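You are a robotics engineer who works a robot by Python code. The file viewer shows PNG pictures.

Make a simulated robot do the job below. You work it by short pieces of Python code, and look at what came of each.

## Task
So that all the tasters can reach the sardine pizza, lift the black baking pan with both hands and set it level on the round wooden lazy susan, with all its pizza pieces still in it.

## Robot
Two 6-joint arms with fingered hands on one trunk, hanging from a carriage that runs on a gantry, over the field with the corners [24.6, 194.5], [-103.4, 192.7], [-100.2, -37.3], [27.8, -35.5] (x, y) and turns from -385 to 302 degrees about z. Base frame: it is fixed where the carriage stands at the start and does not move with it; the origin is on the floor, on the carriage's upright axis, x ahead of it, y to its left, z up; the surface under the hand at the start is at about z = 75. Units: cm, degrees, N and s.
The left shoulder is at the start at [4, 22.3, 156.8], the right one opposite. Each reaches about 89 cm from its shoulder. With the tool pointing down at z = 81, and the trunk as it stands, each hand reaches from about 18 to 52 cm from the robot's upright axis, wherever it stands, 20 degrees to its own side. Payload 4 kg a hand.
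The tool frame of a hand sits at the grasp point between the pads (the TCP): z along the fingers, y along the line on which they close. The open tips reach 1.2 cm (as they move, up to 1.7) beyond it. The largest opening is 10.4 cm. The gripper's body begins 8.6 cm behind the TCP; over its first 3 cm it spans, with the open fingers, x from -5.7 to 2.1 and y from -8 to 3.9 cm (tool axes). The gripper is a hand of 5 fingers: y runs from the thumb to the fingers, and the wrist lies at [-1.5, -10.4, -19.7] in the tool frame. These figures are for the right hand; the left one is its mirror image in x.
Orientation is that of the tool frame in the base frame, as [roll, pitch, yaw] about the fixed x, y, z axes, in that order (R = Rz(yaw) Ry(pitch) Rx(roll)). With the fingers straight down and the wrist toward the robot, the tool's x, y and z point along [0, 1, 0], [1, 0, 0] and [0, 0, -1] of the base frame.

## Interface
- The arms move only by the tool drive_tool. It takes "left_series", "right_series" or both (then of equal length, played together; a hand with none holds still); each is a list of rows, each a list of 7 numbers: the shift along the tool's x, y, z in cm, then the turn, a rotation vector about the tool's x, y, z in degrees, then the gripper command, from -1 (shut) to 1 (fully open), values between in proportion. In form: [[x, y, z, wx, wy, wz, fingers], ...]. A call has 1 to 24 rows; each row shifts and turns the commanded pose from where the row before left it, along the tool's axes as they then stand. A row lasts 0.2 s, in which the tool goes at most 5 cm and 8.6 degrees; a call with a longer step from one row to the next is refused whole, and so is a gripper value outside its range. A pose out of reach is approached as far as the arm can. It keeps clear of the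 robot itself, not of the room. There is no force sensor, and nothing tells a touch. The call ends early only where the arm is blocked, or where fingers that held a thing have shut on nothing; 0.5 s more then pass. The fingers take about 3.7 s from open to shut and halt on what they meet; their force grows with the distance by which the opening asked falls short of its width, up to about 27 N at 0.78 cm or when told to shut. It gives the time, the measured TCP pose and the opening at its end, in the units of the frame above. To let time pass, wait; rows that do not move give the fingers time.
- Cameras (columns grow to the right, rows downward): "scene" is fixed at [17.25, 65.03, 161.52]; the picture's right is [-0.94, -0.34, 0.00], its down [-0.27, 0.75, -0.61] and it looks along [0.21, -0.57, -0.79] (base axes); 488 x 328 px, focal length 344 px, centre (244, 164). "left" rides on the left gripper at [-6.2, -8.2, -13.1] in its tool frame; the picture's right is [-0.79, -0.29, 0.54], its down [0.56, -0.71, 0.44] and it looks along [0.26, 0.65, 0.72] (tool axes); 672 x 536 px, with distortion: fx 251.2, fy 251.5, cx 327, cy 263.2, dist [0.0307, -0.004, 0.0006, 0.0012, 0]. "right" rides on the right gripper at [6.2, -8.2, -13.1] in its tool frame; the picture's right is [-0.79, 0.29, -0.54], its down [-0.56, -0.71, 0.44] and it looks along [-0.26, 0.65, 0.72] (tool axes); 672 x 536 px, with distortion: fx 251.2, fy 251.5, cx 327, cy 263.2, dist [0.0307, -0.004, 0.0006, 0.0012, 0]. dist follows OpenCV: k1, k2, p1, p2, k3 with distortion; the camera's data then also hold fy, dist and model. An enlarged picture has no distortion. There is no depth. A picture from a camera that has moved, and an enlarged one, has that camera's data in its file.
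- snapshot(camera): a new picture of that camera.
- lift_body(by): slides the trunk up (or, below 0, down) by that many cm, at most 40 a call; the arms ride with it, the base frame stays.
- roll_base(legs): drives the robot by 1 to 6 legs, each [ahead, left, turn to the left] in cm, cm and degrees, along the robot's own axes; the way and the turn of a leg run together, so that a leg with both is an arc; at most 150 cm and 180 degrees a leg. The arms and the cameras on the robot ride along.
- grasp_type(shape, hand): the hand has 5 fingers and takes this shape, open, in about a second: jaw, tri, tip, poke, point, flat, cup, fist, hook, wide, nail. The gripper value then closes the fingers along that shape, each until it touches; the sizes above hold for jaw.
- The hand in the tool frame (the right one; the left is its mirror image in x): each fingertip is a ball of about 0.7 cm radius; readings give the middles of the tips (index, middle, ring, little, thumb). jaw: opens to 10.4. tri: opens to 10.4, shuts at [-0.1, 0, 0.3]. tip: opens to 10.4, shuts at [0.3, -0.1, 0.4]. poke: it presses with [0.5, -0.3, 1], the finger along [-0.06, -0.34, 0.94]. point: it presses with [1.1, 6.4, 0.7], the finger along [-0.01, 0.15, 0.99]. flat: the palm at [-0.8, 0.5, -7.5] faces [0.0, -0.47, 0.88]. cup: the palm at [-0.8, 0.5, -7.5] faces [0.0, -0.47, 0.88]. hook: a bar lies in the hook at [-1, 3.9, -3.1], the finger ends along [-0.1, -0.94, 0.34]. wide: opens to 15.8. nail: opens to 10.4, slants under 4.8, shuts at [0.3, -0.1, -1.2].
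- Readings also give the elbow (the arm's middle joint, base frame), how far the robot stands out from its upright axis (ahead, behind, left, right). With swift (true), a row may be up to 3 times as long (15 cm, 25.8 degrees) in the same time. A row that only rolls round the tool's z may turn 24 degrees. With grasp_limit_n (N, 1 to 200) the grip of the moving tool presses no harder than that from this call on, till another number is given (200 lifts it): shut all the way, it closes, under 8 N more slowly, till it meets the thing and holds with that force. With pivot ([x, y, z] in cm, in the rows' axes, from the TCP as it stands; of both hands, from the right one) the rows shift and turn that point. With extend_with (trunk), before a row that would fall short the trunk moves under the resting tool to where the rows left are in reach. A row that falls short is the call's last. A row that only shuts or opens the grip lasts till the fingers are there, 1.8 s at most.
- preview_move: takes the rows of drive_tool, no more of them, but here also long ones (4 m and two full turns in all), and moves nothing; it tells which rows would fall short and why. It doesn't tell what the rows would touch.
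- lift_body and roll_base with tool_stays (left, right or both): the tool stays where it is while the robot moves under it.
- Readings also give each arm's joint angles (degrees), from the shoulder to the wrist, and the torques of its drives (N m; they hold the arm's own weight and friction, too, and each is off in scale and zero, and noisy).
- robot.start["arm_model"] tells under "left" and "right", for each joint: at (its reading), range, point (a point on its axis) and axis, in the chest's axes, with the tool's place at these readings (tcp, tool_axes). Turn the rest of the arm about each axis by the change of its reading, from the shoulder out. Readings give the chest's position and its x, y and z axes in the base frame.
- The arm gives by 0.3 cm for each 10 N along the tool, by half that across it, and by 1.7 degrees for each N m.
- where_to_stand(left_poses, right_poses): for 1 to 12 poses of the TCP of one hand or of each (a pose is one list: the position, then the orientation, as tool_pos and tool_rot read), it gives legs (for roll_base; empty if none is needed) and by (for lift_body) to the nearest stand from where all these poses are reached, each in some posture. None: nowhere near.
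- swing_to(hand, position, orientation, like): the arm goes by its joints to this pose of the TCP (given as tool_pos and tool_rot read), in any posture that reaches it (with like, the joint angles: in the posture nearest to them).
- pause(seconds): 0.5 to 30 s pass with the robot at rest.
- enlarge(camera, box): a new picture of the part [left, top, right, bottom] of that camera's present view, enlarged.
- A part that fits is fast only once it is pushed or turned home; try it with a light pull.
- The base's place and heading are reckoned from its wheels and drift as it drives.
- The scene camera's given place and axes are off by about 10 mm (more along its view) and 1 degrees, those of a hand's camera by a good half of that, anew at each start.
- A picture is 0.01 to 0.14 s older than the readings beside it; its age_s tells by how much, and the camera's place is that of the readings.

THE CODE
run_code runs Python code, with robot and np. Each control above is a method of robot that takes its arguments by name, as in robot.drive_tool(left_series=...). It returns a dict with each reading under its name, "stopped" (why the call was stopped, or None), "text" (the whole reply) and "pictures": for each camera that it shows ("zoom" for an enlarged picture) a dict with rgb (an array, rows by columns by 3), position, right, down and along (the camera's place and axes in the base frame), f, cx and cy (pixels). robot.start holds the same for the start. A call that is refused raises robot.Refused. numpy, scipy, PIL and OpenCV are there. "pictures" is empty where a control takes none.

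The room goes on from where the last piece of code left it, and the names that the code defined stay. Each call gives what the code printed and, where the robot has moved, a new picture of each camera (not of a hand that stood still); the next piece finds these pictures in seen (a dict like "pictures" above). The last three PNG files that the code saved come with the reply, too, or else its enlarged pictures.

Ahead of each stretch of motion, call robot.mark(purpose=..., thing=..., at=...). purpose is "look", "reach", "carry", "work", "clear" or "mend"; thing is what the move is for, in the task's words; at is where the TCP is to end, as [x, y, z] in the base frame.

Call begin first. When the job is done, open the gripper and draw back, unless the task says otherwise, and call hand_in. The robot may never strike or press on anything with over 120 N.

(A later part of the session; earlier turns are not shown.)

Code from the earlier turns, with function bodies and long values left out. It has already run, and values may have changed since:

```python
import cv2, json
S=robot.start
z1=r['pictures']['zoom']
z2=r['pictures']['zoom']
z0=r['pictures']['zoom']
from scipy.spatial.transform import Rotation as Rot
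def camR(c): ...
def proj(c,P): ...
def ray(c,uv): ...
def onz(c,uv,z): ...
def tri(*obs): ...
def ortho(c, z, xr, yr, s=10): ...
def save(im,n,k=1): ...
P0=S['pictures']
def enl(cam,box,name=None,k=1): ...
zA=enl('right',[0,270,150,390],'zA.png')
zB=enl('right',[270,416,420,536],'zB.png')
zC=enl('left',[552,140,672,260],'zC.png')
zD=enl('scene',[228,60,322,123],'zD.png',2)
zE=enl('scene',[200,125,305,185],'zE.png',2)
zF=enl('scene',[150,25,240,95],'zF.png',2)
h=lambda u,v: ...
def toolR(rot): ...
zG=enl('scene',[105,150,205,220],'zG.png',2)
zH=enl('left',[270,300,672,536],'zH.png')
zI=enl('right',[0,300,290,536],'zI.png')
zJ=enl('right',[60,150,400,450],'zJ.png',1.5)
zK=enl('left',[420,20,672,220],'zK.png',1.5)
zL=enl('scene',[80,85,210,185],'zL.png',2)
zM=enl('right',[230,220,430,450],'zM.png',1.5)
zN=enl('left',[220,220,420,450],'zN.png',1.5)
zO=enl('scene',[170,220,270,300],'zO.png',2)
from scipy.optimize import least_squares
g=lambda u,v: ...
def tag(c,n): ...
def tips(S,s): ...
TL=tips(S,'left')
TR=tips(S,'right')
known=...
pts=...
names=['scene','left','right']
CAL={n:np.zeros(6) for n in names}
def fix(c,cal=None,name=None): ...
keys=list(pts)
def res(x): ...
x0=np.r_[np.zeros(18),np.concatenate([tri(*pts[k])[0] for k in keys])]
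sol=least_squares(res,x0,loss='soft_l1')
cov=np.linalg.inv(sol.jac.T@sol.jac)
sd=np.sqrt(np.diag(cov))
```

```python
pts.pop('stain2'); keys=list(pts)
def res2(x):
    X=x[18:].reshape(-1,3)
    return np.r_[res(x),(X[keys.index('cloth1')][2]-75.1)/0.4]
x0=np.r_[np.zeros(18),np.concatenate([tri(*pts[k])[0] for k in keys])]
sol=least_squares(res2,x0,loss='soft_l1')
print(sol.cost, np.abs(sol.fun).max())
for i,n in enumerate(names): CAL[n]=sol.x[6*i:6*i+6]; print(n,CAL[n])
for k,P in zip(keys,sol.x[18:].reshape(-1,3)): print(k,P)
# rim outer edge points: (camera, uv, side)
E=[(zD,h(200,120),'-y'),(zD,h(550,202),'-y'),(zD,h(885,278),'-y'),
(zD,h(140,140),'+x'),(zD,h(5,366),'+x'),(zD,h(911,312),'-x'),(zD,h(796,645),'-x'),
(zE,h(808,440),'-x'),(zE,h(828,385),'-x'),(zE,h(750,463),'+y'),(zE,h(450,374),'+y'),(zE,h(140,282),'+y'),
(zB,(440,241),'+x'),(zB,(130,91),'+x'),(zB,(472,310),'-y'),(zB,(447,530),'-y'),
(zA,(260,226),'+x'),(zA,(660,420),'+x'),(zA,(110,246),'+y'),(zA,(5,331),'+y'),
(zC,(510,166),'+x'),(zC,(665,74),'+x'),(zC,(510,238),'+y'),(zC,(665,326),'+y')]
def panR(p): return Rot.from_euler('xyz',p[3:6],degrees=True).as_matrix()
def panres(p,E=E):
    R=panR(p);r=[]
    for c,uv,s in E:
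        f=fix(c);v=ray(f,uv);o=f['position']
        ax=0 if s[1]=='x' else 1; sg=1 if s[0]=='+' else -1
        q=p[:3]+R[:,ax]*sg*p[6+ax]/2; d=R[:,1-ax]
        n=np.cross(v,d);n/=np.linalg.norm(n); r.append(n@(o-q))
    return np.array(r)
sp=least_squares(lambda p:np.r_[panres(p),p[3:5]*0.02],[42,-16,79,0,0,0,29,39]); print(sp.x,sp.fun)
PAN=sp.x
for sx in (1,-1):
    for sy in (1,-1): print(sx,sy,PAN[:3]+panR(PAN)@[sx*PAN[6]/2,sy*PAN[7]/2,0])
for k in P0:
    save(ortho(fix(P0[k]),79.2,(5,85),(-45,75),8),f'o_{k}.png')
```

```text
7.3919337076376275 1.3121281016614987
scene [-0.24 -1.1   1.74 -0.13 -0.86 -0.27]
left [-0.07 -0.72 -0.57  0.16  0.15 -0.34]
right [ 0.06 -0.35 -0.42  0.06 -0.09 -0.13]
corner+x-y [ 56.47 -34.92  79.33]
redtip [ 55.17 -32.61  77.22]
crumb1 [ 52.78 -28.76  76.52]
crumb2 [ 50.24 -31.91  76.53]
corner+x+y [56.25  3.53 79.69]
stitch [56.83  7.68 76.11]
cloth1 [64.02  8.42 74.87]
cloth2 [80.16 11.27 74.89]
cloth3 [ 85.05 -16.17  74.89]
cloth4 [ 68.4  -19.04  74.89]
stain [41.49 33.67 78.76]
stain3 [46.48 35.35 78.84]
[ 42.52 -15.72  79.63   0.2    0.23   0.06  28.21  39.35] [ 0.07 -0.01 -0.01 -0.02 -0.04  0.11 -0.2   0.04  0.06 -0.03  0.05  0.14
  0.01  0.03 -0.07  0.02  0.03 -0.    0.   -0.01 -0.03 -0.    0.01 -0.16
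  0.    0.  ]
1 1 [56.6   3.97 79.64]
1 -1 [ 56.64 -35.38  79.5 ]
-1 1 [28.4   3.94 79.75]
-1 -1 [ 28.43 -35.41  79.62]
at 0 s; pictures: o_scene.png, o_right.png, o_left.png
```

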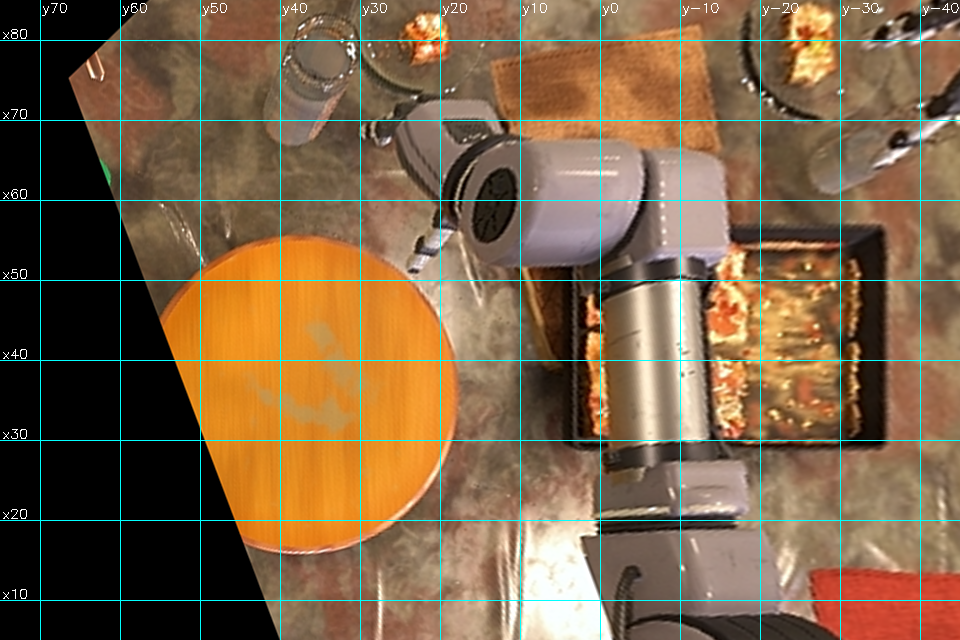

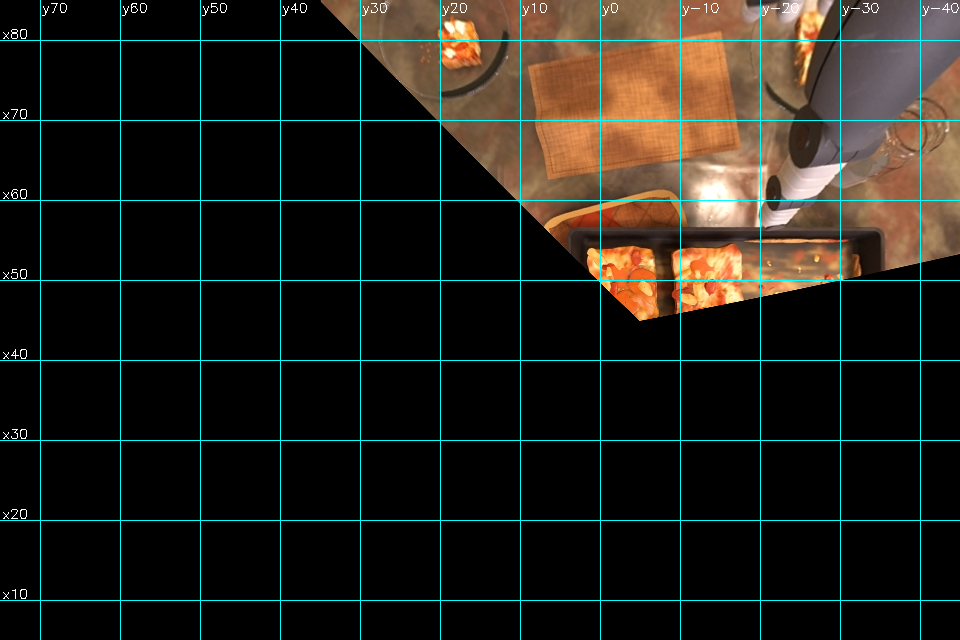

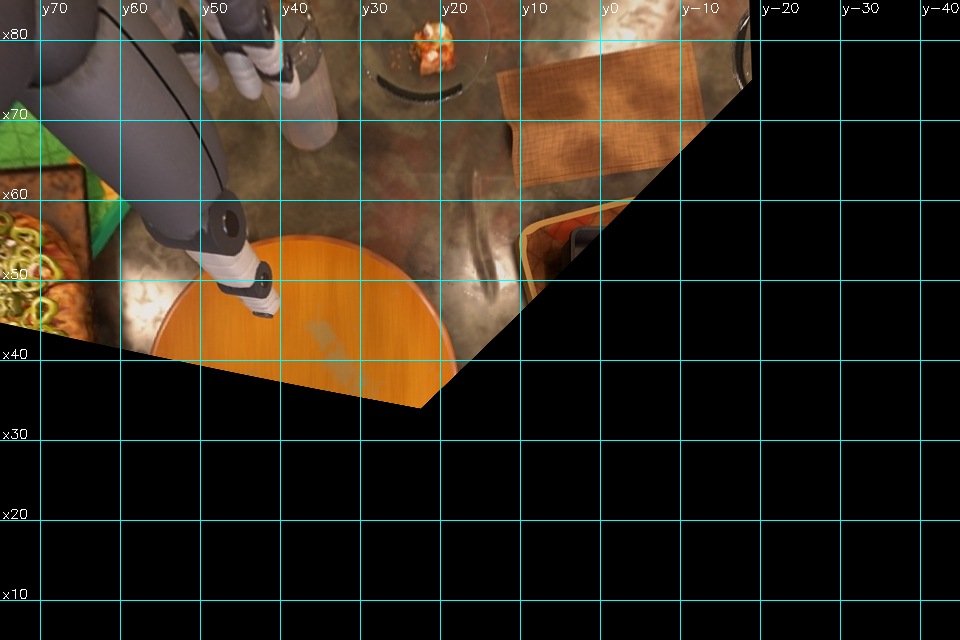

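```python
# susan circle from colour edges
def susan_edge(c,seed):
    hsv=cv2.cvtColor(c['rgb'],cv2.COLOR_RGB2HSV)
    m=((hsv[...,0]>8)&(hsv[...,0]<24)&(hsv[...,1]>185)&(hsv[...,2]>140)).astype('u1')
    m=cv2.morphologyEx(m,cv2.MORPH_OPEN,np.ones((3,3),'u1'))
    n,l=cv2.connectedComponents(m); m=(l==l[seed[1],seed[0]]).astype('u1')
    cs,_=cv2.findContours(m,cv2.RETR_EXTERNAL,cv2.CHAIN_APPROX_NONE); p=max(cs,key=len)[:,0].astype(float)
    H,W=m.shape
    return p[(p[:,0]>2)&(p[:,0]<W-3)&(p[:,1]>2)&(p[:,1]<H-3)][::6]
es=[(fix(z2),susan_edge(z2,(330,230))),(fix(zH),susan_edge(zH,(450,350)))]
rs=[(f['position'],np.array([ray(f,u) for u in e])) for f,e in es]
def sres(p):
    r=[]
    for o,V in rs:
        Q=o+V*((p[2]-o[2])/V[:,2])[:,None]; r+=list(np.hypot(Q[:,0]-p[0],Q[:,1]-p[1])-p[3])
    return np.array(r)
ss=least_squares(sres,[36,38,79,19.5],loss='cauchy',f_scale=0.2); print('susan',ss.x,np.median(np.abs(ss.fun)))
SUS=ss.x
for z in (78,78.6):
    print(z,[onz(fix(zE),h(*u),z) for u in [(385,300),(450,335),(600,358),(745,393),(355,297),(290,284)]])
    print([onz(fix(zA),u,z) for u in [(135,428),(75,470),(30,535)]])
print('rim inner',onz(fix(zE),h(450,363),79.65),onz(fix(zA),(5,366),79.65),onz(fix(zC),(665,303),79.65),onz(fix(zB),(432,530),79.5),onz(fix(zD),h(550,211),79.55))
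print('floor corner',onz(fix(zA),(225,349),76.4),'outer bottom',onz(fix(zE),h(450,412),76.3),onz(fix(zC),(660,372),76.3))
print('jar',onz(fix(zF),h(715,515),75),tri((fix(zF),h(698,275)),(fix(zM),g(785,590))))
AM=S['arm_model']
def fk(side,q,chest=(0,0,156.82),links=False):
    m=AM[side];R=np.eye(3);t=np.zeros(3);L=[]
    for i in range(7):
        p=np.array(m['point'][i]);a=np.array(m['axis'][i]);L.append(R@p+t+chest)
        Ri=Rot.from_rotvec(a*np.radians(q[i]-m['at'][i])).as_matrix()
        t=R@(p-Ri@p)+t;R=R@Ri
    P=R@m['tcp']+t+chest;Rt=R@np.array(m['tool_axes']).T
    return (P,Rt,np.array(L)) if links else (P,Rt)
def ik(side,P,R,chest,q0):
    idx=[0,1,3,4,5,6]
    def f(x):
        q=np.zeros(7);q[idx]=x;p,r=fk(side,q,np.array(chest))
        return np.r_[p-P,30*Rot.from_matrix(r@R.T).as_rotvec()]
    s=least_squares(f,np.array(q0,float)[idx]);q=np.zeros(7);q[idx]=s.x
    return q,np.abs(s.fun).max()
def graspR(side,tilt,yaw=0):
    sg=1 if side=='left' else -1; t=np.radians(tilt)
    y=np.array([0,sg*np.cos(t),-np.sin(t)]);z=np.array([0,-sg*np.sin(t),-np.cos(t)])
    return Rot.from_euler('z',yaw,degrees=True).as_matrix()@np.c_[np.cross(y,z),y,z]
for chest in [(0,0,156.8),(0,-15.7,156.8),(0,-15.7,148),(6,-15.7,156.8),(6,-15.7,150)]:
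  for tilt in (12,20):
    for side,y in (('left',3),('right',-34.5)):
        print(chest,tilt,side,*ik(side,np.array([42.5,y,78.4]),graspR(side,tilt),chest,S[side+'_joint angles']))
eul=lambda R:Rot.from_matrix(R).as_euler('xyz',degrees=True).tolist()
print(robot.where_to_stand(left_poses=[[42.5,3,z]+eul(graspR('left',15)) for z in (78,88)],right_poses=[[42.5,-34.5,z]+eul(graspR('right',15)) for z in (78,88)])['text'])
```

```text
susan [36.09 37.63 78.03 19.59] 0.21325266849972913
78 [array([43.58,  0.44, 78.  ]), array([41.02,  1.1 , 78.  ]), array([36.04,  0.29, 78.  ]), array([31.13,  0.03, 78.  ]), array([44.57,  0.67, 78.  ]), array([46.82,  0.9 , 78.  ])]
[array([53.1 ,  1.82, 78.  ]), array([52.22,  1.99, 78.  ]), array([51.19,  1.7 , 78.  ])]
78.6 [array([43.39,  0.9 , 78.6 ]), array([40.85,  1.55, 78.6 ]), array([35.91,  0.75, 78.6 ]), array([31.03,  0.49, 78.6 ]), array([44.38,  1.13, 78.6 ]), array([46.61,  1.36, 78.6 ])]
[array([53.09,  1.65, 78.6 ]), array([52.23,  1.82, 78.6 ]), array([51.21,  1.54, 78.6 ])]
rim inner [40.16  3.42 79.65] [53.15  3.53 79.65] [52.2   3.73 79.65] [ 51.08 -34.96  79.5 ] [ 41.67 -34.92  79.55]
floor corner [54.87  2.21 76.4 ] outer bottom [40.35  2.89 76.3 ] [51.98  2.84 76.3 ]
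jar [ 65.4  -32.41  75.  ] (array([ 65.46, -32.86,  86.19]), [0.03547724326692994, 0.03547724326694038])
(0, 0, 156.8) 12 left [ 26.89 -22.44   0.     0.6  -60.24 -49.43 149.18] 4.4223299181984
(0, 0, 156.8) 12 right [ 27.47   1.25   0.     3.11 -41.98 -36.43 124.84] 1.8985793056064892
(0, 0, 156.8) 20 left [ 27.28 -21.16   0.     1.46 -52.76 -43.91 143.3 ] 3.6317094753525794
(0, 0, 156.8) 20 right [ 27.69   2.87   0.     5.96 -25.89 -34.71 110.24] 1.7176849587537646
(0, -15.7, 156.8) 12 left [ 27.51 -11.11   0.     1.43 -53.15 -43.84 139.11] 2.1039444201975073
(0, -15.7, 156.8) 12 right [ 27.5  -11.03   0.     1.43 -53.1  -43.79 139.04] 2.092382953730919
(0, -15.7, 156.8) 20 left [ 27.87  -9.6    0.     3.08 -41.81 -39.31 129.21] 1.5120954206999215
(0, -15.7, 156.8) 20 right [ 27.86  -9.52   0.     3.08 -41.73 -39.27 129.11] 1.5030215675957237
(0, -15.7, 148) 12 left [ 12.93 -14.62   0.    43.68 -43.61 -66.37 115.07] 2.1509549696929753e-10
(0, -15.7, 148) 12 right [ 12.88 -14.53   0.    43.8  -43.51 -66.36 114.96] 6.252776074688882e-13
(0, -15.7, 148) 20 left [ 11.38 -12.64   0.    50.01 -32.39 -66.29 107.15] 9.947598300641403e-14
(0, -15.7, 148) 20 right [ 11.35 -12.54   0.    50.09 -32.29 -66.29 107.05] 4.263256414560601e-14
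(6, -15.7, 156.8) 12 left [ 21.38 -11.7    0.     5.49 -55.65 -45.11 141.15] 4.686171450885013e-10
(6, -15.7, 156.8) 12 right [ 20.99 -11.65   0.     6.32 -55.32 -45.32 140.57] 4.893486504897737e-09
(6, -15.7, 156.8) 20 left [ 14.21 -10.56   0.    23.56 -39.33 -46.18 122.47] 2.574204652085453e-13
(6, -15.7, 156.8) 20 right [ 14.14 -10.47   0.    23.71 -39.2  -46.19 122.3 ] 3.11119663365389e-09
(6, -15.7, 150) 12 left [  3.3  -15.35   0.    51.35 -45.92 -64.26 115.3 ] 2.1024959551141364e-11
(6, -15.7, 150) 12 right [  3.26 -15.25   0.    51.45 -45.81 -64.24 115.19] 8.526512829121202e-14
(6, -15.7, 150) 20 left [  1.98 -13.34   0.    57.25 -34.19 -63.98 107.12] 2.842170943040401e-14
(6, -15.7, 150) 20 right [  1.96 -13.24   0.    57.33 -34.08 -63.98 107.04] 4.829303179576527e-09
legs: [[0.0, -15.0, 0.0]]
by: -20.0
at 0 s; pictures: scene
```

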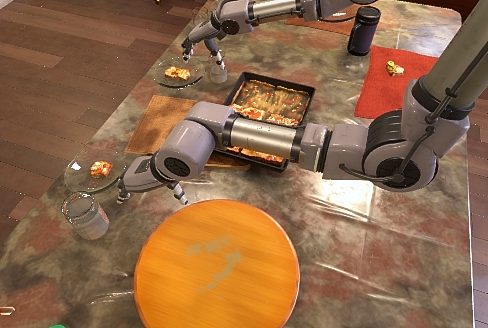

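```python
from scipy.spatial.transform import Slerp
def pose(r,s): return np.array(r[s+'_tool_pos'],float),toolR(r[s+'_tool_rot'])
def rows_from(p0,R0,path):
    rows=[];p,R=p0,R0
    for P,Rn,gv in path:
        rows.append([float(v) for v in np.r_[R.T@(P-p),Rot.from_matrix(R.T@Rn).as_rotvec(degrees=True),gv]]);p,R=P,Rn
    return rows
def ease(n): 
    t=np.arange(1,n+1)/n; return t*t*(3-2*t)
def line(p0,R0,p1,R1,n,g0,g1):
    sl=Slerp([0,1],Rot.from_matrix([R0,R1]))
    return [(p0+(np.array(p1)-p0)*s,sl(s).as_matrix(),g0+(g1-g0)*min(1,(i+1)/(n*0.85))) for i,s in enumerate(ease(n))]
gw=lambda w:2*w/10.4-1
def show(r):
    for k in ['stopped','time','left_tool_pos','left_tool_rot','left_width','left_fingertips','left_joint angles','left_joint torques','right_tool_pos','right_tool_rot','right_width','right_fingertips','right_joint angles','right_joint torques','robot x, y, heading','chest position','chest axes']:
        print(k,r.get(k))
RG={s:graspR(s,15) for s in ('left','right')}
tg={'left':np.array([42.9,3.7+15.8,97]),'right':np.array([42.9,-35.1+15.8,97])}
rw={s:rows_from(*pose(S,s),line(*pose(S,s),tg[s],RG[s],18,1,gw(2.6))) for s in tg}
print(np.abs(np.array(rw['left'])).max(0))
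print(robot.preview_move(left_series=rw['left'],right_series=rw['right'])['text'])
for z in (97,88):
    for s in tg:
        q,e=ik(s,np.r_[tg[s][:2],z],RG[s],(0,0,156.8),S[s+'_joint angles']); print(s,q,e); 
    print(fk(s,q,np.array((0,0,156.8)),True)[2])
```

```text
[0.75 1.16 0.33 0.98 0.99 7.42 0.9 ]
left hand would fall short: row 12, 13, 14, 15, 16, 17 (row 12: the arm would meet the robot's body; short by 1.0 cm and 6.0 degrees; another posture of the arm reaches the last pose; with extend_with the robot looks for a place from which the rows are in reach)
right hand would fall short: row 3, 4, 5, 6, 7, 8, 9, 10 (row 3: the arm would meet the robot's body; short by 0.7 cm and 4.0 degrees; another posture of the arm reaches the last pose; with extend_with the robot looks for a place from which the rows are in reach)
left fingertips at the last pose, as now bent (base frame): [[44.0, 25.2, 95.1], [41.9, 25.2, 95.0], [39.8, 25.3, 95.4], [37.4, 25.4, 97.2], [42.9, 13.9, 98.2]]
right fingertips at the last pose, as now bent (base frame): [[44.0, -24.9, 95.2], [41.9, -24.9, 95.1], [39.8, -25.0, 95.5], [37.4, -25.1, 97.3], [42.9, -13.6, 98.3]]
left [  6.49 -17.     0.    73.17 -39.23 -82.94  98.17] 2.842170943040401e-14
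right [  6.49 -17.23   0.    73.05 -39.46 -82.88  98.29] 3.5036649137509812e-09
[[  4.   -15.24 156.8 ]
 [  4.   -22.3  156.8 ]
 [  5.11 -19.24 147.01]
 [ 10.73 -12.1  124.49]
 [ 19.87 -10.39 119.98]
 [ 41.39 -14.32 118.75]
 [ 41.39 -16.38 113.65]]
left [ 11.97 -13.41   0.    48.78 -38.4  -67.71 110.11] 8.100187187665142e-13
right [ 12.   -13.59   0.    48.64 -38.61 -67.69 110.28] 4.263256414560601e-14
[[  4.   -15.24 156.8 ]
 [  4.   -22.3  156.8 ]
 [  6.09 -19.87 146.99]
 [ 13.92 -14.21 124.71]
 [ 21.   -12.14 117.48]
 [ 41.39 -14.32 109.75]
 [ 41.39 -16.38 104.65]]
at 0 s; pictures: scene
```

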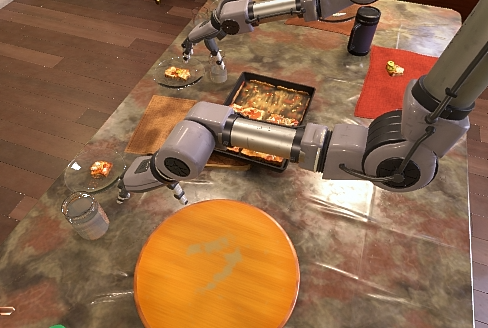

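```python
for tilt in (15,20,25,30):
    for z in (97,92,88,84):
        print(tilt,z,ik('right',np.array([42.9,-19.4,z]),graspR('right',tilt),(0,0,156.8),S['right_joint angles'])[0])
def prev(tilt,z,n=18,x=42.9):
    tg={'left':np.array([x,19.5,z]),'right':np.array([x,-19.4,z])}
    rw={s:rows_from(*pose(S,s),line(*pose(S,s),tg[s],graspR(s,tilt),n,1,gw(2.6))) for s in tg}
    t=robot.preview_move(left_series=rw['left'],right_series=rw['right'])['text']
    print(tilt,z,[l[:150] for l in t.split('\n') if 'fingertips' not in l])
    for s in tg:
        q=S[s+'_joint angles'];o=[]
        for P,R,_ in line(*pose(S,s),tg[s],graspR(s,tilt),n,1,0):
            q,e=ik(s,P,R,(0,0,156.8),q);o.append(q[1])
        print('  ',s,np.round(o,1))
for tilt,z in [(15,97),(25,97),(25,90),(20,88),(30,92)]: prev(tilt,z)
```

```text
15 97 [  6.48 -17.12   0.    73.12 -39.35 -82.9   98.22]
15 92 [  8.65 -15.05   0.    61.13 -38.38 -75.03 104.35]
15 88 [ 11.98 -13.5    0.    48.72 -38.51 -67.69 110.19]
15 84 [ 18.16 -11.97   0.    30.59 -40.3  -58.12 118.55]
20 97 [  6.26 -15.39   0.    75.85 -32.49 -84.03  95.74]
20 92 [  8.19 -13.53   0.    64.16 -31.48 -75.59 100.86]
20 88 [ 11.23 -12.14   0.    52.22 -31.44 -67.85 105.65]
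20 84 [ 16.73 -10.8    0.    35.41 -32.74 -58.06 112.26]
25 97 [  6.11 -13.4    0.    78.15 -25.41 -85.27  93.8 ]
25 92 [  7.89 -11.77   0.    66.64 -24.39 -76.34  97.85]
25 88 [ 10.75 -10.57   0.    54.98 -24.2  -68.23 101.57]
25 84 [ 15.89  -9.43   0.    38.91 -25.02 -58.17 106.57]
30 97 [  6.01 -11.17   0.    80.02 -18.14 -86.47  92.37]
30 92 [  7.72  -9.8    0.    68.56 -17.16 -77.13  95.29]
30 88 [ 10.51  -8.8    0.    57.03 -16.83 -68.73  97.91]
30 84 [ 15.5   -7.87   0.    41.32 -17.19 -58.4  101.37]
15 97 ["left hand would fall short: row 12, 13, 14, 15, 16, 17 (row 12: the arm would meet the robot's body; short by 1.0 cm and 6.0 degrees; another posture ", "right hand would fall short: row 3, 4, 5, 6, 7, 8, 9, 10 (row 3: the arm would meet the robot's body; short by 0.7 cm and 4.0 degrees; another posture"]
   left [  7.7   6.8   5.4   3.6   1.5  -0.8  -3.2  -5.5  -7.7  -9.7 -11.5 -13.
 -14.3 -15.3 -16.  -16.6 -16.9 -17. ]
   right [-13.3 -13.5 -13.9 -14.3 -14.8 -15.4 -15.9 -16.4 -16.9 -17.2 -17.5 -17.6
 -17.6 -17.5 -17.4 -17.3 -17.2 -17.1]
25 97 ["left hand would fall short: row 15, 16, 17 (row 15: the arm would meet the robot's body; short by 0.8 cm and 5.0 degrees; no clear posture reaches the", "right hand would fall short: row 3, 4, 5, 6, 7, 8, 9 (row 3: the arm would meet the robot's body; short by 0.7 cm and 4.0 degrees; no clear posture re"]
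   left [  7.7   6.9   5.7   4.1   2.3   0.3  -1.7  -3.6  -5.5  -7.2  -8.7  -9.9
 -11.  -11.8 -12.5 -12.9 -13.2 -13.3]
   right [-13.2 -13.4 -13.7 -14.  -14.3 -14.7 -15.  -15.2 -15.3 -15.4 -15.3 -15.1
 -14.8 -14.4 -14.  -13.7 -13.5 -13.4]
25 90 ["right hand would fall short: row 3, 4, 5, 6, 7, 8 (row 3: the arm would meet the robot's body; short by 0.7 cm and 3.0 degrees; another posture of the"]
   left [  7.7   6.9   5.6   4.    2.2   0.3  -1.5  -3.3  -4.9  -6.4  -7.6  -8.6
  -9.4 -10.  -10.5 -10.8 -11.  -11.1]
   right [-13.2 -13.3 -13.5 -13.7 -13.8 -14.  -14.1 -14.1 -14.  -13.8 -13.5 -13.2
 -12.7 -12.3 -11.9 -11.5 -11.3 -11.2]
20 88 ["left hand would fall short: row 16, 17 (row 16: the arm would meet the robot's body; short by 0.7 cm and 4.0 degrees; another posture of the arm reach", "right hand would fall short: row 3, 4, 5, 6, 7, 8 (row 3: the arm would meet the robot's body; short by 0.7 cm and 3.0 degrees; another posture of the"]
   left [  7.7   6.8   5.4   3.7   1.8  -0.2  -2.2  -4.   -5.7  -7.2  -8.5  -9.5
 -10.4 -11.  -11.5 -11.8 -12.  -12.1]
   right [-13.2 -13.4 -13.5 -13.7 -13.9 -14.1 -14.2 -14.3 -14.3 -14.2 -14.  -13.7
 -13.4 -13.1 -12.7 -12.4 -12.2 -12.1]
30 92 ["right hand would fall short: row 3, 4, 5, 6, 7, 8 (row 3: the arm would meet the robot's body; short by 0.6 cm and 3.0 degrees; another posture of the"]
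   left [ 7.7  7.   5.8  4.3  2.7  0.9 -0.8 -2.5 -4.  -5.3 -6.4 -7.4 -8.1 -8.7
 -9.2 -9.5 -9.6 -9.7]
   right [-13.2 -13.3 -13.4 -13.6 -13.7 -13.8 -13.8 -13.7 -13.6 -13.3 -12.9 -12.4
 -11.8 -11.2 -10.7 -10.2  -9.9  -9.8]
at 0 s; pictures: scene
```

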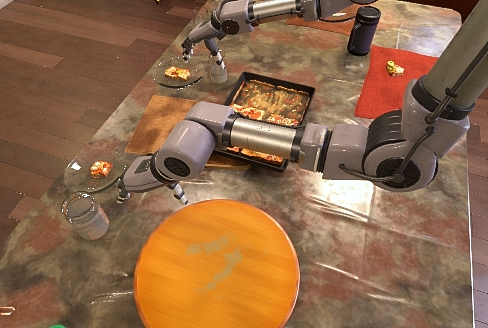

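```python
TILT=24
RG={s:graspR(s,TILT) for s in ('left','right')}
def approach(r,tg,n=18,b=3.5):
    rw={}
    for s in tg:
        p0,R0=pose(r,s); path=line(p0,R0,tg[s],RG[s],n,1,gw(2.4))
        if s=='right': path=[(P+np.array([0,-b*4*e*(1-e),0]),R,gv) for (P,R,gv),e in zip(path,ease(n))]
        rw[s]=rows_from(p0,R0,path)
    return rw
for b in (2.5,3.5):
    rw=approach(S,{'left':np.array([42.9,19.8,90]),'right':np.array([42.9,-19.8,90])},b=b)
    print(robot.preview_move(left_series=rw['left'],right_series=rw['right'])['text'])
```

```text
right hand would fall short: row 4, 5, 6, 7 (row 4: the arm would meet the robot's body; short by 0.8 cm and 3.0 degrees; another posture of the arm reaches the last pose; with extend_with the robot looks for a place from which the rows are in reach)
left fingertips at the last pose, as now bent (base frame): [[44.0, 25.1, 87.2], [41.9, 25.1, 87.1], [39.8, 25.3, 87.5], [37.4, 25.6, 89.3], [42.9, 14.4, 92.1]]
right fingertips at the last pose, as now bent (base frame): [[44.1, -25.0, 87.4], [42.0, -25.1, 87.2], [39.9, -25.2, 87.6], [37.5, -25.6, 89.4], [43.0, -14.4, 92.2]]
every row is in reach
left fingertips at the last pose, as now bent (base frame): [[44.0, 25.1, 87.2], [41.9, 25.1, 87.1], [39.8, 25.3, 87.5], [37.4, 25.6, 89.3], [42.9, 14.4, 92.1]]
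right fingertips at the last pose, as now bent (base frame): [[44.1, -25.0, 87.4], [42.0, -25.0, 87.2], [39.9, -25.2, 87.6], [37.5, -25.6, 89.4], [43.0, -14.3, 92.2]]
at 0 s; pictures: scene
```

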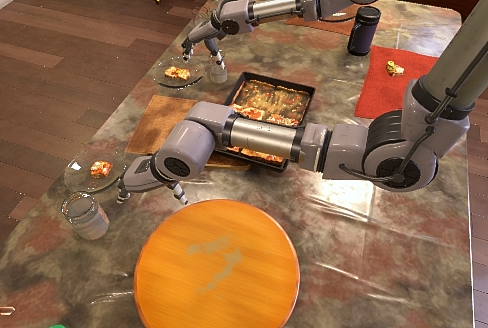

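```python
robot.mark(purpose='reach',thing='black baking pan',at=[42.9,-35.4,90])
r=robot.roll_base(legs=[[0,-15.8,0]]); show(r)
if not r['stopped']:
    rw=approach(r,{'left':np.array([42.9,4.0,90]),'right':np.array([42.9,-35.4,90])},b=4.2)
    t=robot.preview_move(left_series=rw['left'],right_series=rw['right'])['text']; print(t)
    if t.startswith('every row'):
        r=robot.drive_tool(left_series=rw['left'],right_series=rw['right']); show(r)
```

```text
stopped None
time 1.7
left_tool_pos [49.87, 17.12, 98.38]
left_tool_rot [-179.9, -0.1, 90.1]
left_width 10.35
left_fingertips [[-1.15, 5.8, 0.3], [0.99, 5.91, 0.48], [3.09, 5.88, -0.06], [5.48, 5.52, -1.79], [0.03, -5.95, 0.23]]
left_joint angles [3.1, 8.2, 0.0, 83.7, 8.9, -49.9, -1.2]
left_joint torques [10.91, 2.15, -0.23, 6.58, -0.72, 0.43, 0.08]
right_tool_pos [60.83, -29.3, 96.99]
right_tool_rot [-179.9, 0.0, 90.1]
right_width 10.37
right_fingertips [[1.02, 5.8, 0.3], [-1.02, 5.92, 0.48], [-3.18, 5.89, -0.02], [-5.58, 5.45, -1.79], [0.06, -5.9, 0.25]]
right_joint angles [24.8, -13.2, 0.0, 47.2, -21.8, -36.7, 15.0]
right_joint torques [14.92, -4.76, 0.17, 7.6, -0.82, 0.65, 0.02]
robot x, y, heading [-0.13, -15.76, 0.2]
chest position [0.1, -15.65, 156.87]
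chest axes [[1.0, 0.0022, 0.0], [-0.0022, 1.0, -0.0001], [0.0, 0.0001, 1.0]]
every row is in reach
left fingertips at the last pose, as now bent (base frame): [[44.0, 9.3, 87.5], [41.9, 9.4, 87.3], [39.8, 9.6, 87.7], [37.4, 9.9, 89.5], [42.9, -1.3, 92.3]]
right fingertips at the last pose, as now bent (base frame): [[44.0, -40.6, 87.4], [41.9, -40.6, 87.3], [39.8, -40.8, 87.6], [37.4, -41.1, 89.4], [42.9, -29.9, 92.2]]
stopped None
time 5.8
left_tool_pos [42.92, 4.17, 90.01]
left_tool_rot [-155.8, -0.1, -179.9]
left_width 2.29
left_fingertips [[-0.72, 1.88, 0.39], [1.09, 1.93, 0.37], [2.79, 1.99, 0.02], [4.72, 1.97, -1.23], [0.05, -1.96, 0.31]]
left_joint angles [9.3, -11.1, 0.0, 60.8, -25.1, -72.5, 100.0]
left_joint torques [11.04, -4.17, -0.48, 5.38, -1.05, -0.3, 0.03]
right_tool_pos [42.86, -35.47, 89.93]
right_tool_rot [-155.8, 0.0, 0.1]
right_width 2.38
right_fingertips [[0.63, 1.95, 0.35], [-0.93, 1.88, 0.39], [-2.81, 2.02, 0.03], [-4.7, 1.94, -1.23], [0.01, -2.04, 0.26]]
right_joint angles [9.0, -11.1, 0.0, 61.2, -25.0, -72.5, 99.9]
right_joint torques [10.09, -4.4, -0.32, 6.6, -1.08, -0.12, 0.0]
robot x, y, heading [-0.01, -15.7, 0.1]
chest position [0.09, -15.7, 156.87]
chest axes [[1.0, 0.0022, -0.0001], [-0.0022, 1.0, 0.0], [0.0001, 0.0, 1.0]]
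at 6 s; pictures: scene, right, left
```

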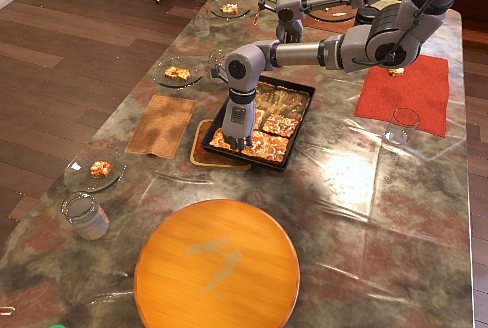

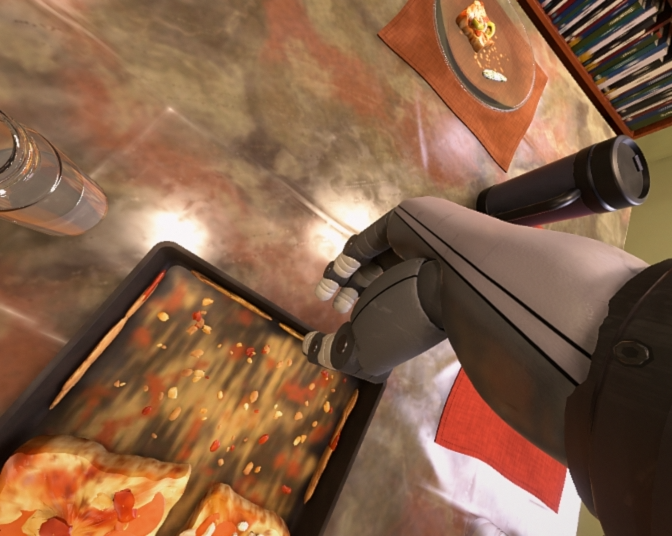

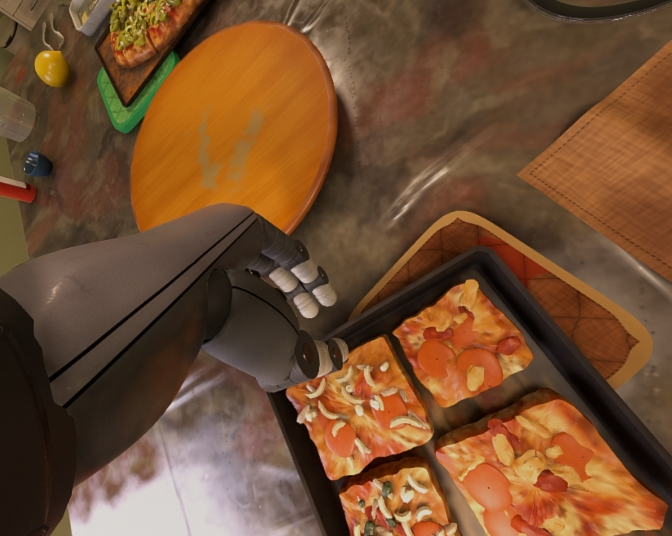

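```python
P1={k:tag(dict(v),k) for k,v in seen.items() if k in names}; r1=r
def enl(cam,box,name=None,k=1):
    rr=robot.enlarge(camera=cam,box=box); c=tag(rr['pictures']['zoom'],cam)
    if name: save(c['rgb'],name,k)
    return c
def rim(p):
    R=panR(p);C=[p[:3]+R@[a*p[6]/2,b*p[7]/2,0] for a,b in [(1,1),(1,-1),(-1,-1),(-1,1),(1,1)]]
    return np.concatenate([np.linspace(C[i],C[i+1],30) for i in range(4)])
def over(c,Ps,name,k=1.5):
    im=cv2.resize(c['rgb'],None,fx=k,fy=k,interpolation=cv2.INTER_CUBIC); im=(255*(im/255.)**0.7).astype('u1'); f=fix(c)
    for P in Ps:
        P=np.atleast_2d(P); P=P[(P-f['position'])@f['along']>1]
        for u in proj(f,P):
            u=(u+.5)*k-.5
            if np.abs(u).max()<5000: cv2.circle(im,(int(round(u[0])),int(round(u[1]))),2,(0,255,255),-1)
    save(im,name)
yA=enl('left',[260,200,560,440]); yB=enl('right',[120,220,400,444]); yC=enl('scene',[185,65,325,180])
over(yA,[rim(PAN),tips(r,'left')],'yA.png'); over(yB,[rim(PAN),tips(r,'right')],'yB.png'); over(yC,[rim(PAN),tips(r,'left')],'yC.png',2)
```

```text
at 6 s; pictures: yA.png, yB.png, yC.png
```

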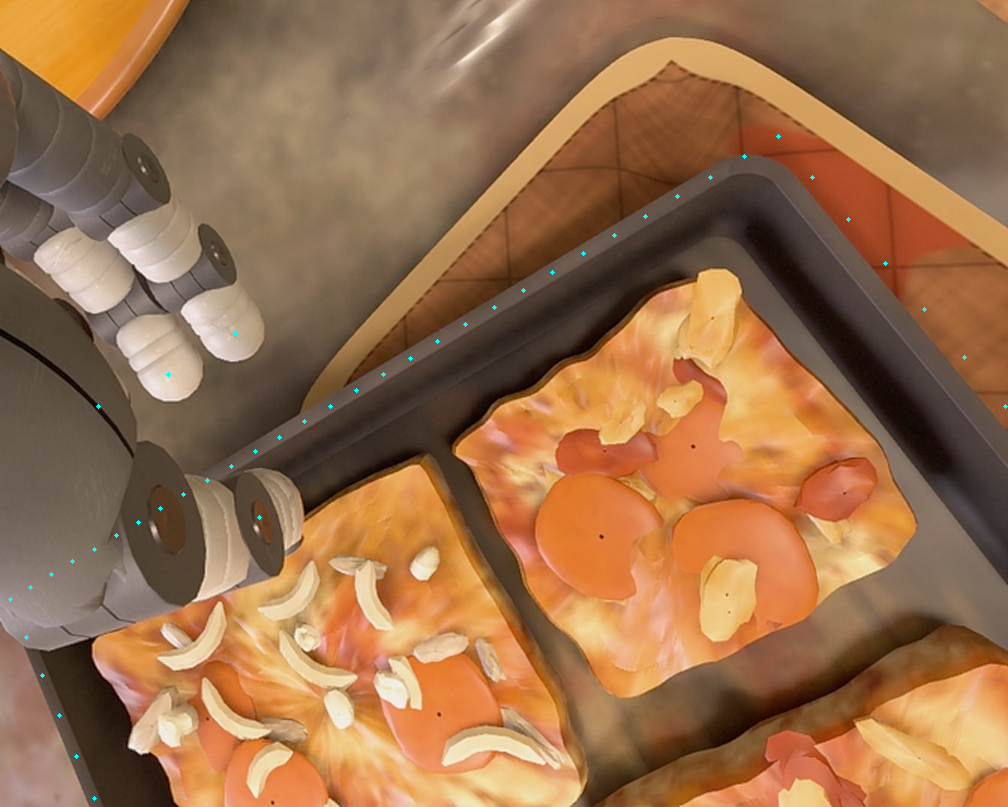

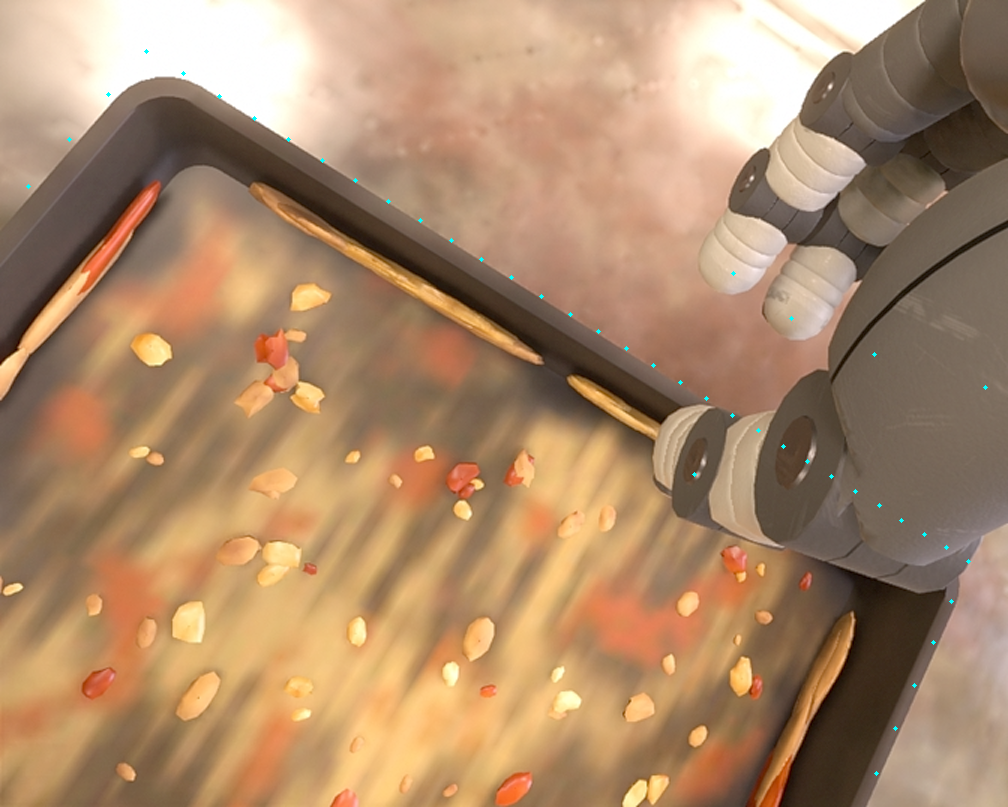

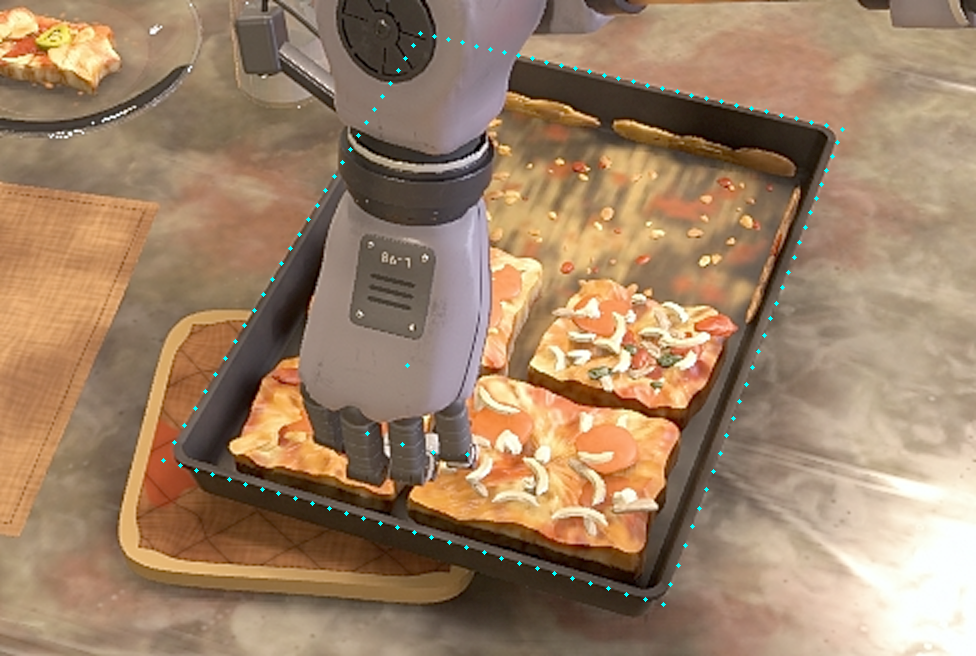

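```python
E2=E+[(yA,g(720,160),'+y'),(yA,g(500,288),'+y'),(yA,g(300,413),'+y'),(yA,g(210,468),'+y'),(yA,g(805,180),'+x'),(yA,g(1000,416),'+x'),(yA,g(28,655),'-x'),(yA,g(90,800),'-x'),
(yB,g(205,86),'-y'),(yB,g(450,245),'-y'),(yB,g(680,389),'-y'),(yB,g(120,92),'+x'),(yB,g(5,227),'+x'),(yB,g(955,600),'-x'),(yB,g(870,800),'-x')]
pts['stitch'].append((yA,g(671,61)))
pts['redtip'].append((yB,g(158,183)));pts['crumb1'].append((yB,g(151,349)));pts['crumb2'].append((yB,g(309,296)))
pts['c3']=[(yB,g(479,638)),(zD,h(497,442))];pts['c4']=[(yB,g(740,675)),(zD,h(751,457))];pts['c5']=[(yB,g(514,788)),(zD,h(562,525))]
pts['t1']=[(yA,g(693,446)),(zI,(115,274))];pts['t2']=[(yA,g(601,536)),(zI,(35,407))];pts['t3']=[(yA,g(728,595)),(zI,(175,361))]
pts['cloth1'].append((P1['left'],(518,174)))
pts.pop('corner+x-y',None);pts.pop('corner+x+y',None)
yD=enl('left',[120,10,360,240],'yD.png',1.5)
keys=list(pts)
eD=susan_edge(yD,(400,150))
SE=[(z2,es[0][1][::3]),(zH,es[1][1][::3]),(yD,eD[::3])]
def res3(x):
    global CAL
    cal={n:x[6*i:6*i+6] for i,n in enumerate(names)}; CAL=cal
    return np.r_[res2(x[:-8]),panres(x[-8:],E2)/0.1]
x0=np.r_[np.concatenate([CAL[n] for n in names]),np.concatenate([tri(*[(fix(c),u) for c,u in pts[k]])[0] for k in keys]),PAN]
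sol=least_squares(res3,x0,loss='soft_l1'); res3(sol.x)
print(sol.cost,np.abs(sol.fun).max(),CAL)
for k,P in zip(keys,sol.x[18:-8].reshape(-1,3)): print(k,P)
PAN=sol.x[-8:];print(PAN)
for sy in (1,-1): print(sy,PAN[:3]+panR(PAN)@[0,sy*PAN[7]/2,0])
rs=[(fix(c)['position'],np.array([ray(fix(c),u) for u in e])) for c,e in SE]
ss=least_squares(sres,[36,38,79,19.5],loss='cauchy',f_scale=0.2); print('susan',ss.x,np.median(np.abs(ss.fun)))
print('pizza corner',tri((fix(yA),g(424,462)),(fix(zE),h(383,305))),tri((fix(yA),g(455,450)),(fix(zE),h(355,296))))
save(ortho(fix(P1['left']),78.4,(25,62),(-22,12),25),'o_left.png')
```

```text
18.79434579568435 2.507116298021467 {'scene': array([-0.47, -1.12,  1.66, -0.14, -0.69, -0.37]), 'left': array([-0.04, -0.78, -0.67, -0.06,  0.23, -0.44]), 'right': array([ 0.16, -0.38, -0.6 ,  0.05, -0.37, -0.24])}
redtip [ 55.07 -32.65  77.23]
crumb1 [ 52.68 -28.84  76.49]
crumb2 [ 50.15 -32.03  76.49]
stitch [56.6   7.74 76.37]
cloth1 [63.78  8.47 75.1 ]
cloth2 [79.86 11.38 75.08]
cloth3 [ 84.79 -15.97  75.05]
cloth4 [ 68.21 -18.9   75.06]
stain [41.35 33.61 78.71]
stain3 [46.36 35.31 78.77]
c3 [ 40.56 -26.22  76.63]
c4 [ 32.22 -28.64  76.52]
c5 [ 37.28 -23.13  76.61]
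t1 [50.32 -2.1  78.34]
t2 [46.84 -3.04 78.6 ]
t3 [48.88 -5.56 79.1 ]
[ 42.41 -15.58  79.86   0.17   0.19   0.07  28.1   39.3 ]
1 [42.39  4.07 79.92]
-1 [ 42.43 -35.23  79.8 ]
susan [35.82 37.62 78.27 19.6 ] 0.2769754347629547
pizza corner (array([43.39,  0.98, 78.42]), [0.04129628049386934, 0.04129628049387786]) (array([44.43,  0.85, 78.32]), [0.020853470339950716, 0.0208534703399596])
at 6 s; pictures: yD.png, o_left.png
```

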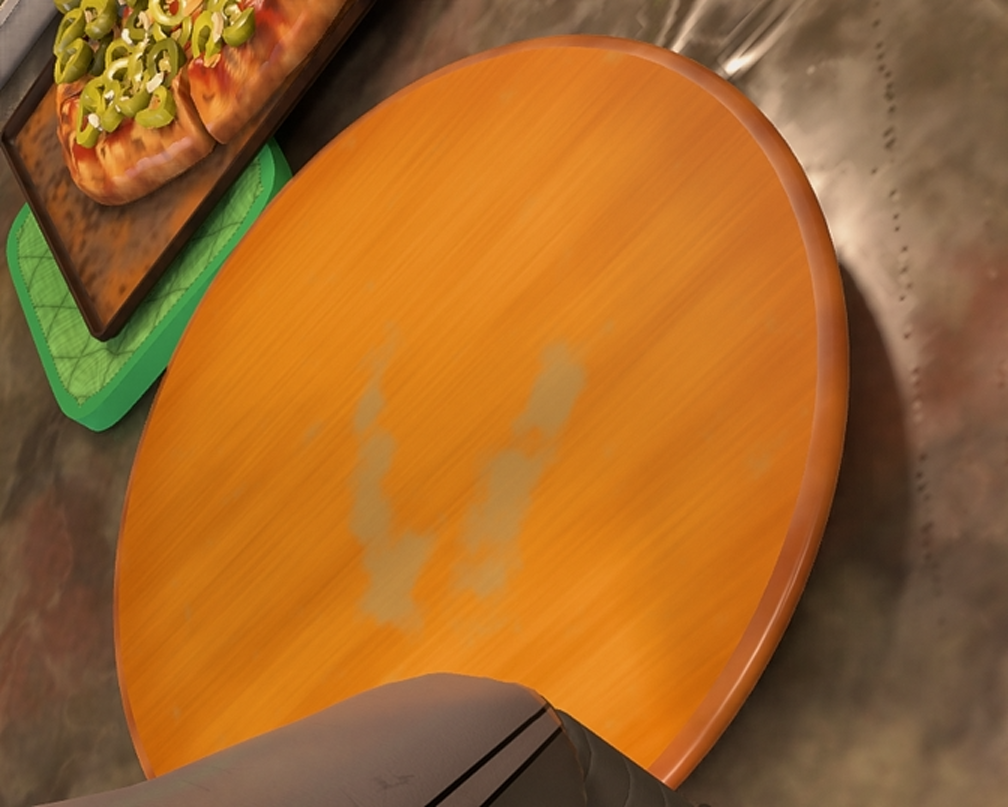

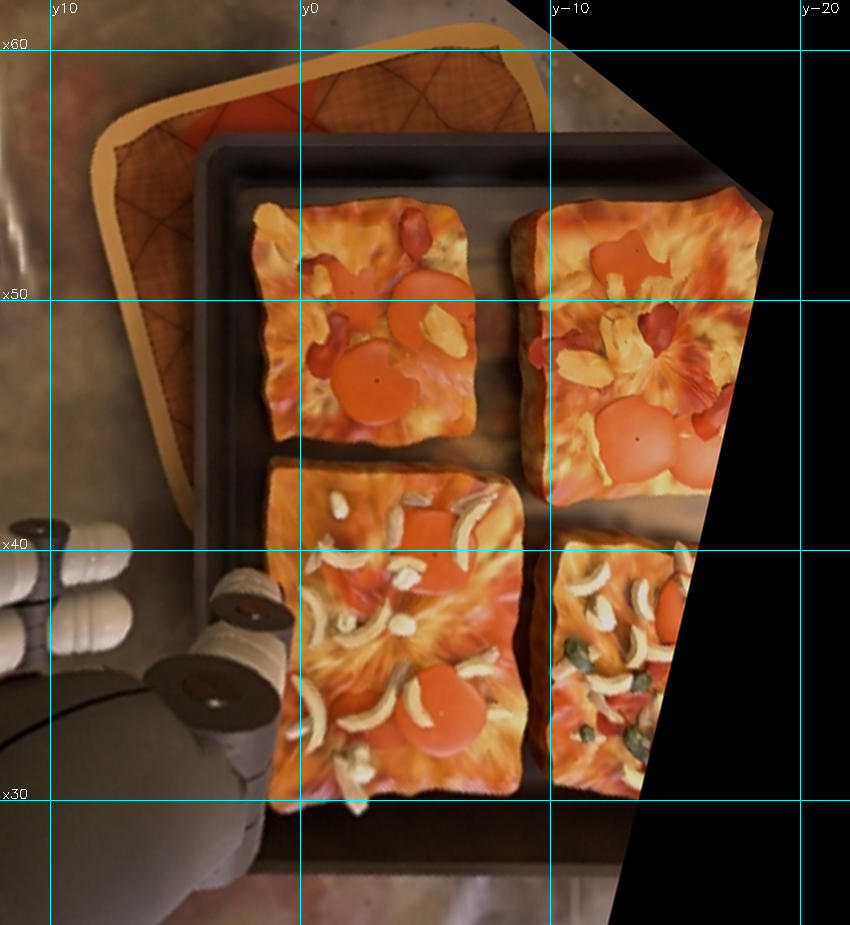

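```python
robot.mark(purpose='reach',thing='black baking pan',at=[42.8,-35.0,78.25])
r=robot.lift_body(by=-6); print(r['stopped'],r['left_tool_pos'],r['right_tool_pos'])
tg={'left':np.array([42.8,4.2,78.35]),'right':np.array([42.8,-35.0,78.25])}
if not r['stopped']:
    rw={s:rows_from(*pose(r,s),line(*pose(r,s),tg[s],RG[s],7,gw(2.4),gw(2.4))) for s in tg}
    r=robot.drive_tool(left_series=rw['left'],right_series=rw['right']); show(r)
    a=enl('left',[230,220,430,400],'a.png',1.5); b=enl('right',[230,220,430,400],'b.png',1.5); c=enl('scene',[200,120,290,180],'c.png',2)
```

```text
None [42.95, 4.11, 84.13] [42.86, -35.37, 83.97]
stopped None
time 8.9
left_tool_pos [42.8, 4.3, 78.2]
left_tool_rot [-155.8, -0.1, -179.9]
left_width 2.29
left_fingertips [[-0.72, 1.88, 0.39], [1.09, 1.93, 0.37], [2.79, 1.99, 0.02], [4.72, 1.97, -1.23], [0.05, -1.96, 0.31]]
left_joint angles [15.3, -9.3, 0.0, 40.2, -25.8, -59.1, 106.5]
left_joint torques [12.05, -3.27, -0.43, 4.6, -0.82, -0.36, 0.07]
right_tool_pos [42.89, -34.96, 78.35]
right_tool_rot [-156.3, -0.3, -0.4]
right_width 2.37
right_fingertips [[0.63, 1.95, 0.35], [-0.93, 1.88, 0.39], [-2.81, 2.02, 0.03], [-4.7, 1.94, -1.23], [0.01, -2.04, 0.26]]
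right_joint angles [15.1, -10.0, 0.0, 40.3, -26.9, -59.2, 107.8]
right_joint torques [10.05, -3.52, -0.17, 6.23, -0.81, -0.33, -0.06]
robot x, y, heading [-0.01, -15.7, 0.1]
chest position [-0.1, -15.88, 150.83]
chest axes [[1.0, 0.0022, 0.0], [-0.0022, 1.0, 0.0], [0.0, 0.0, 1.0]]
at 9 s; pictures: scene, right, left, a.png, b.png, c.png
```

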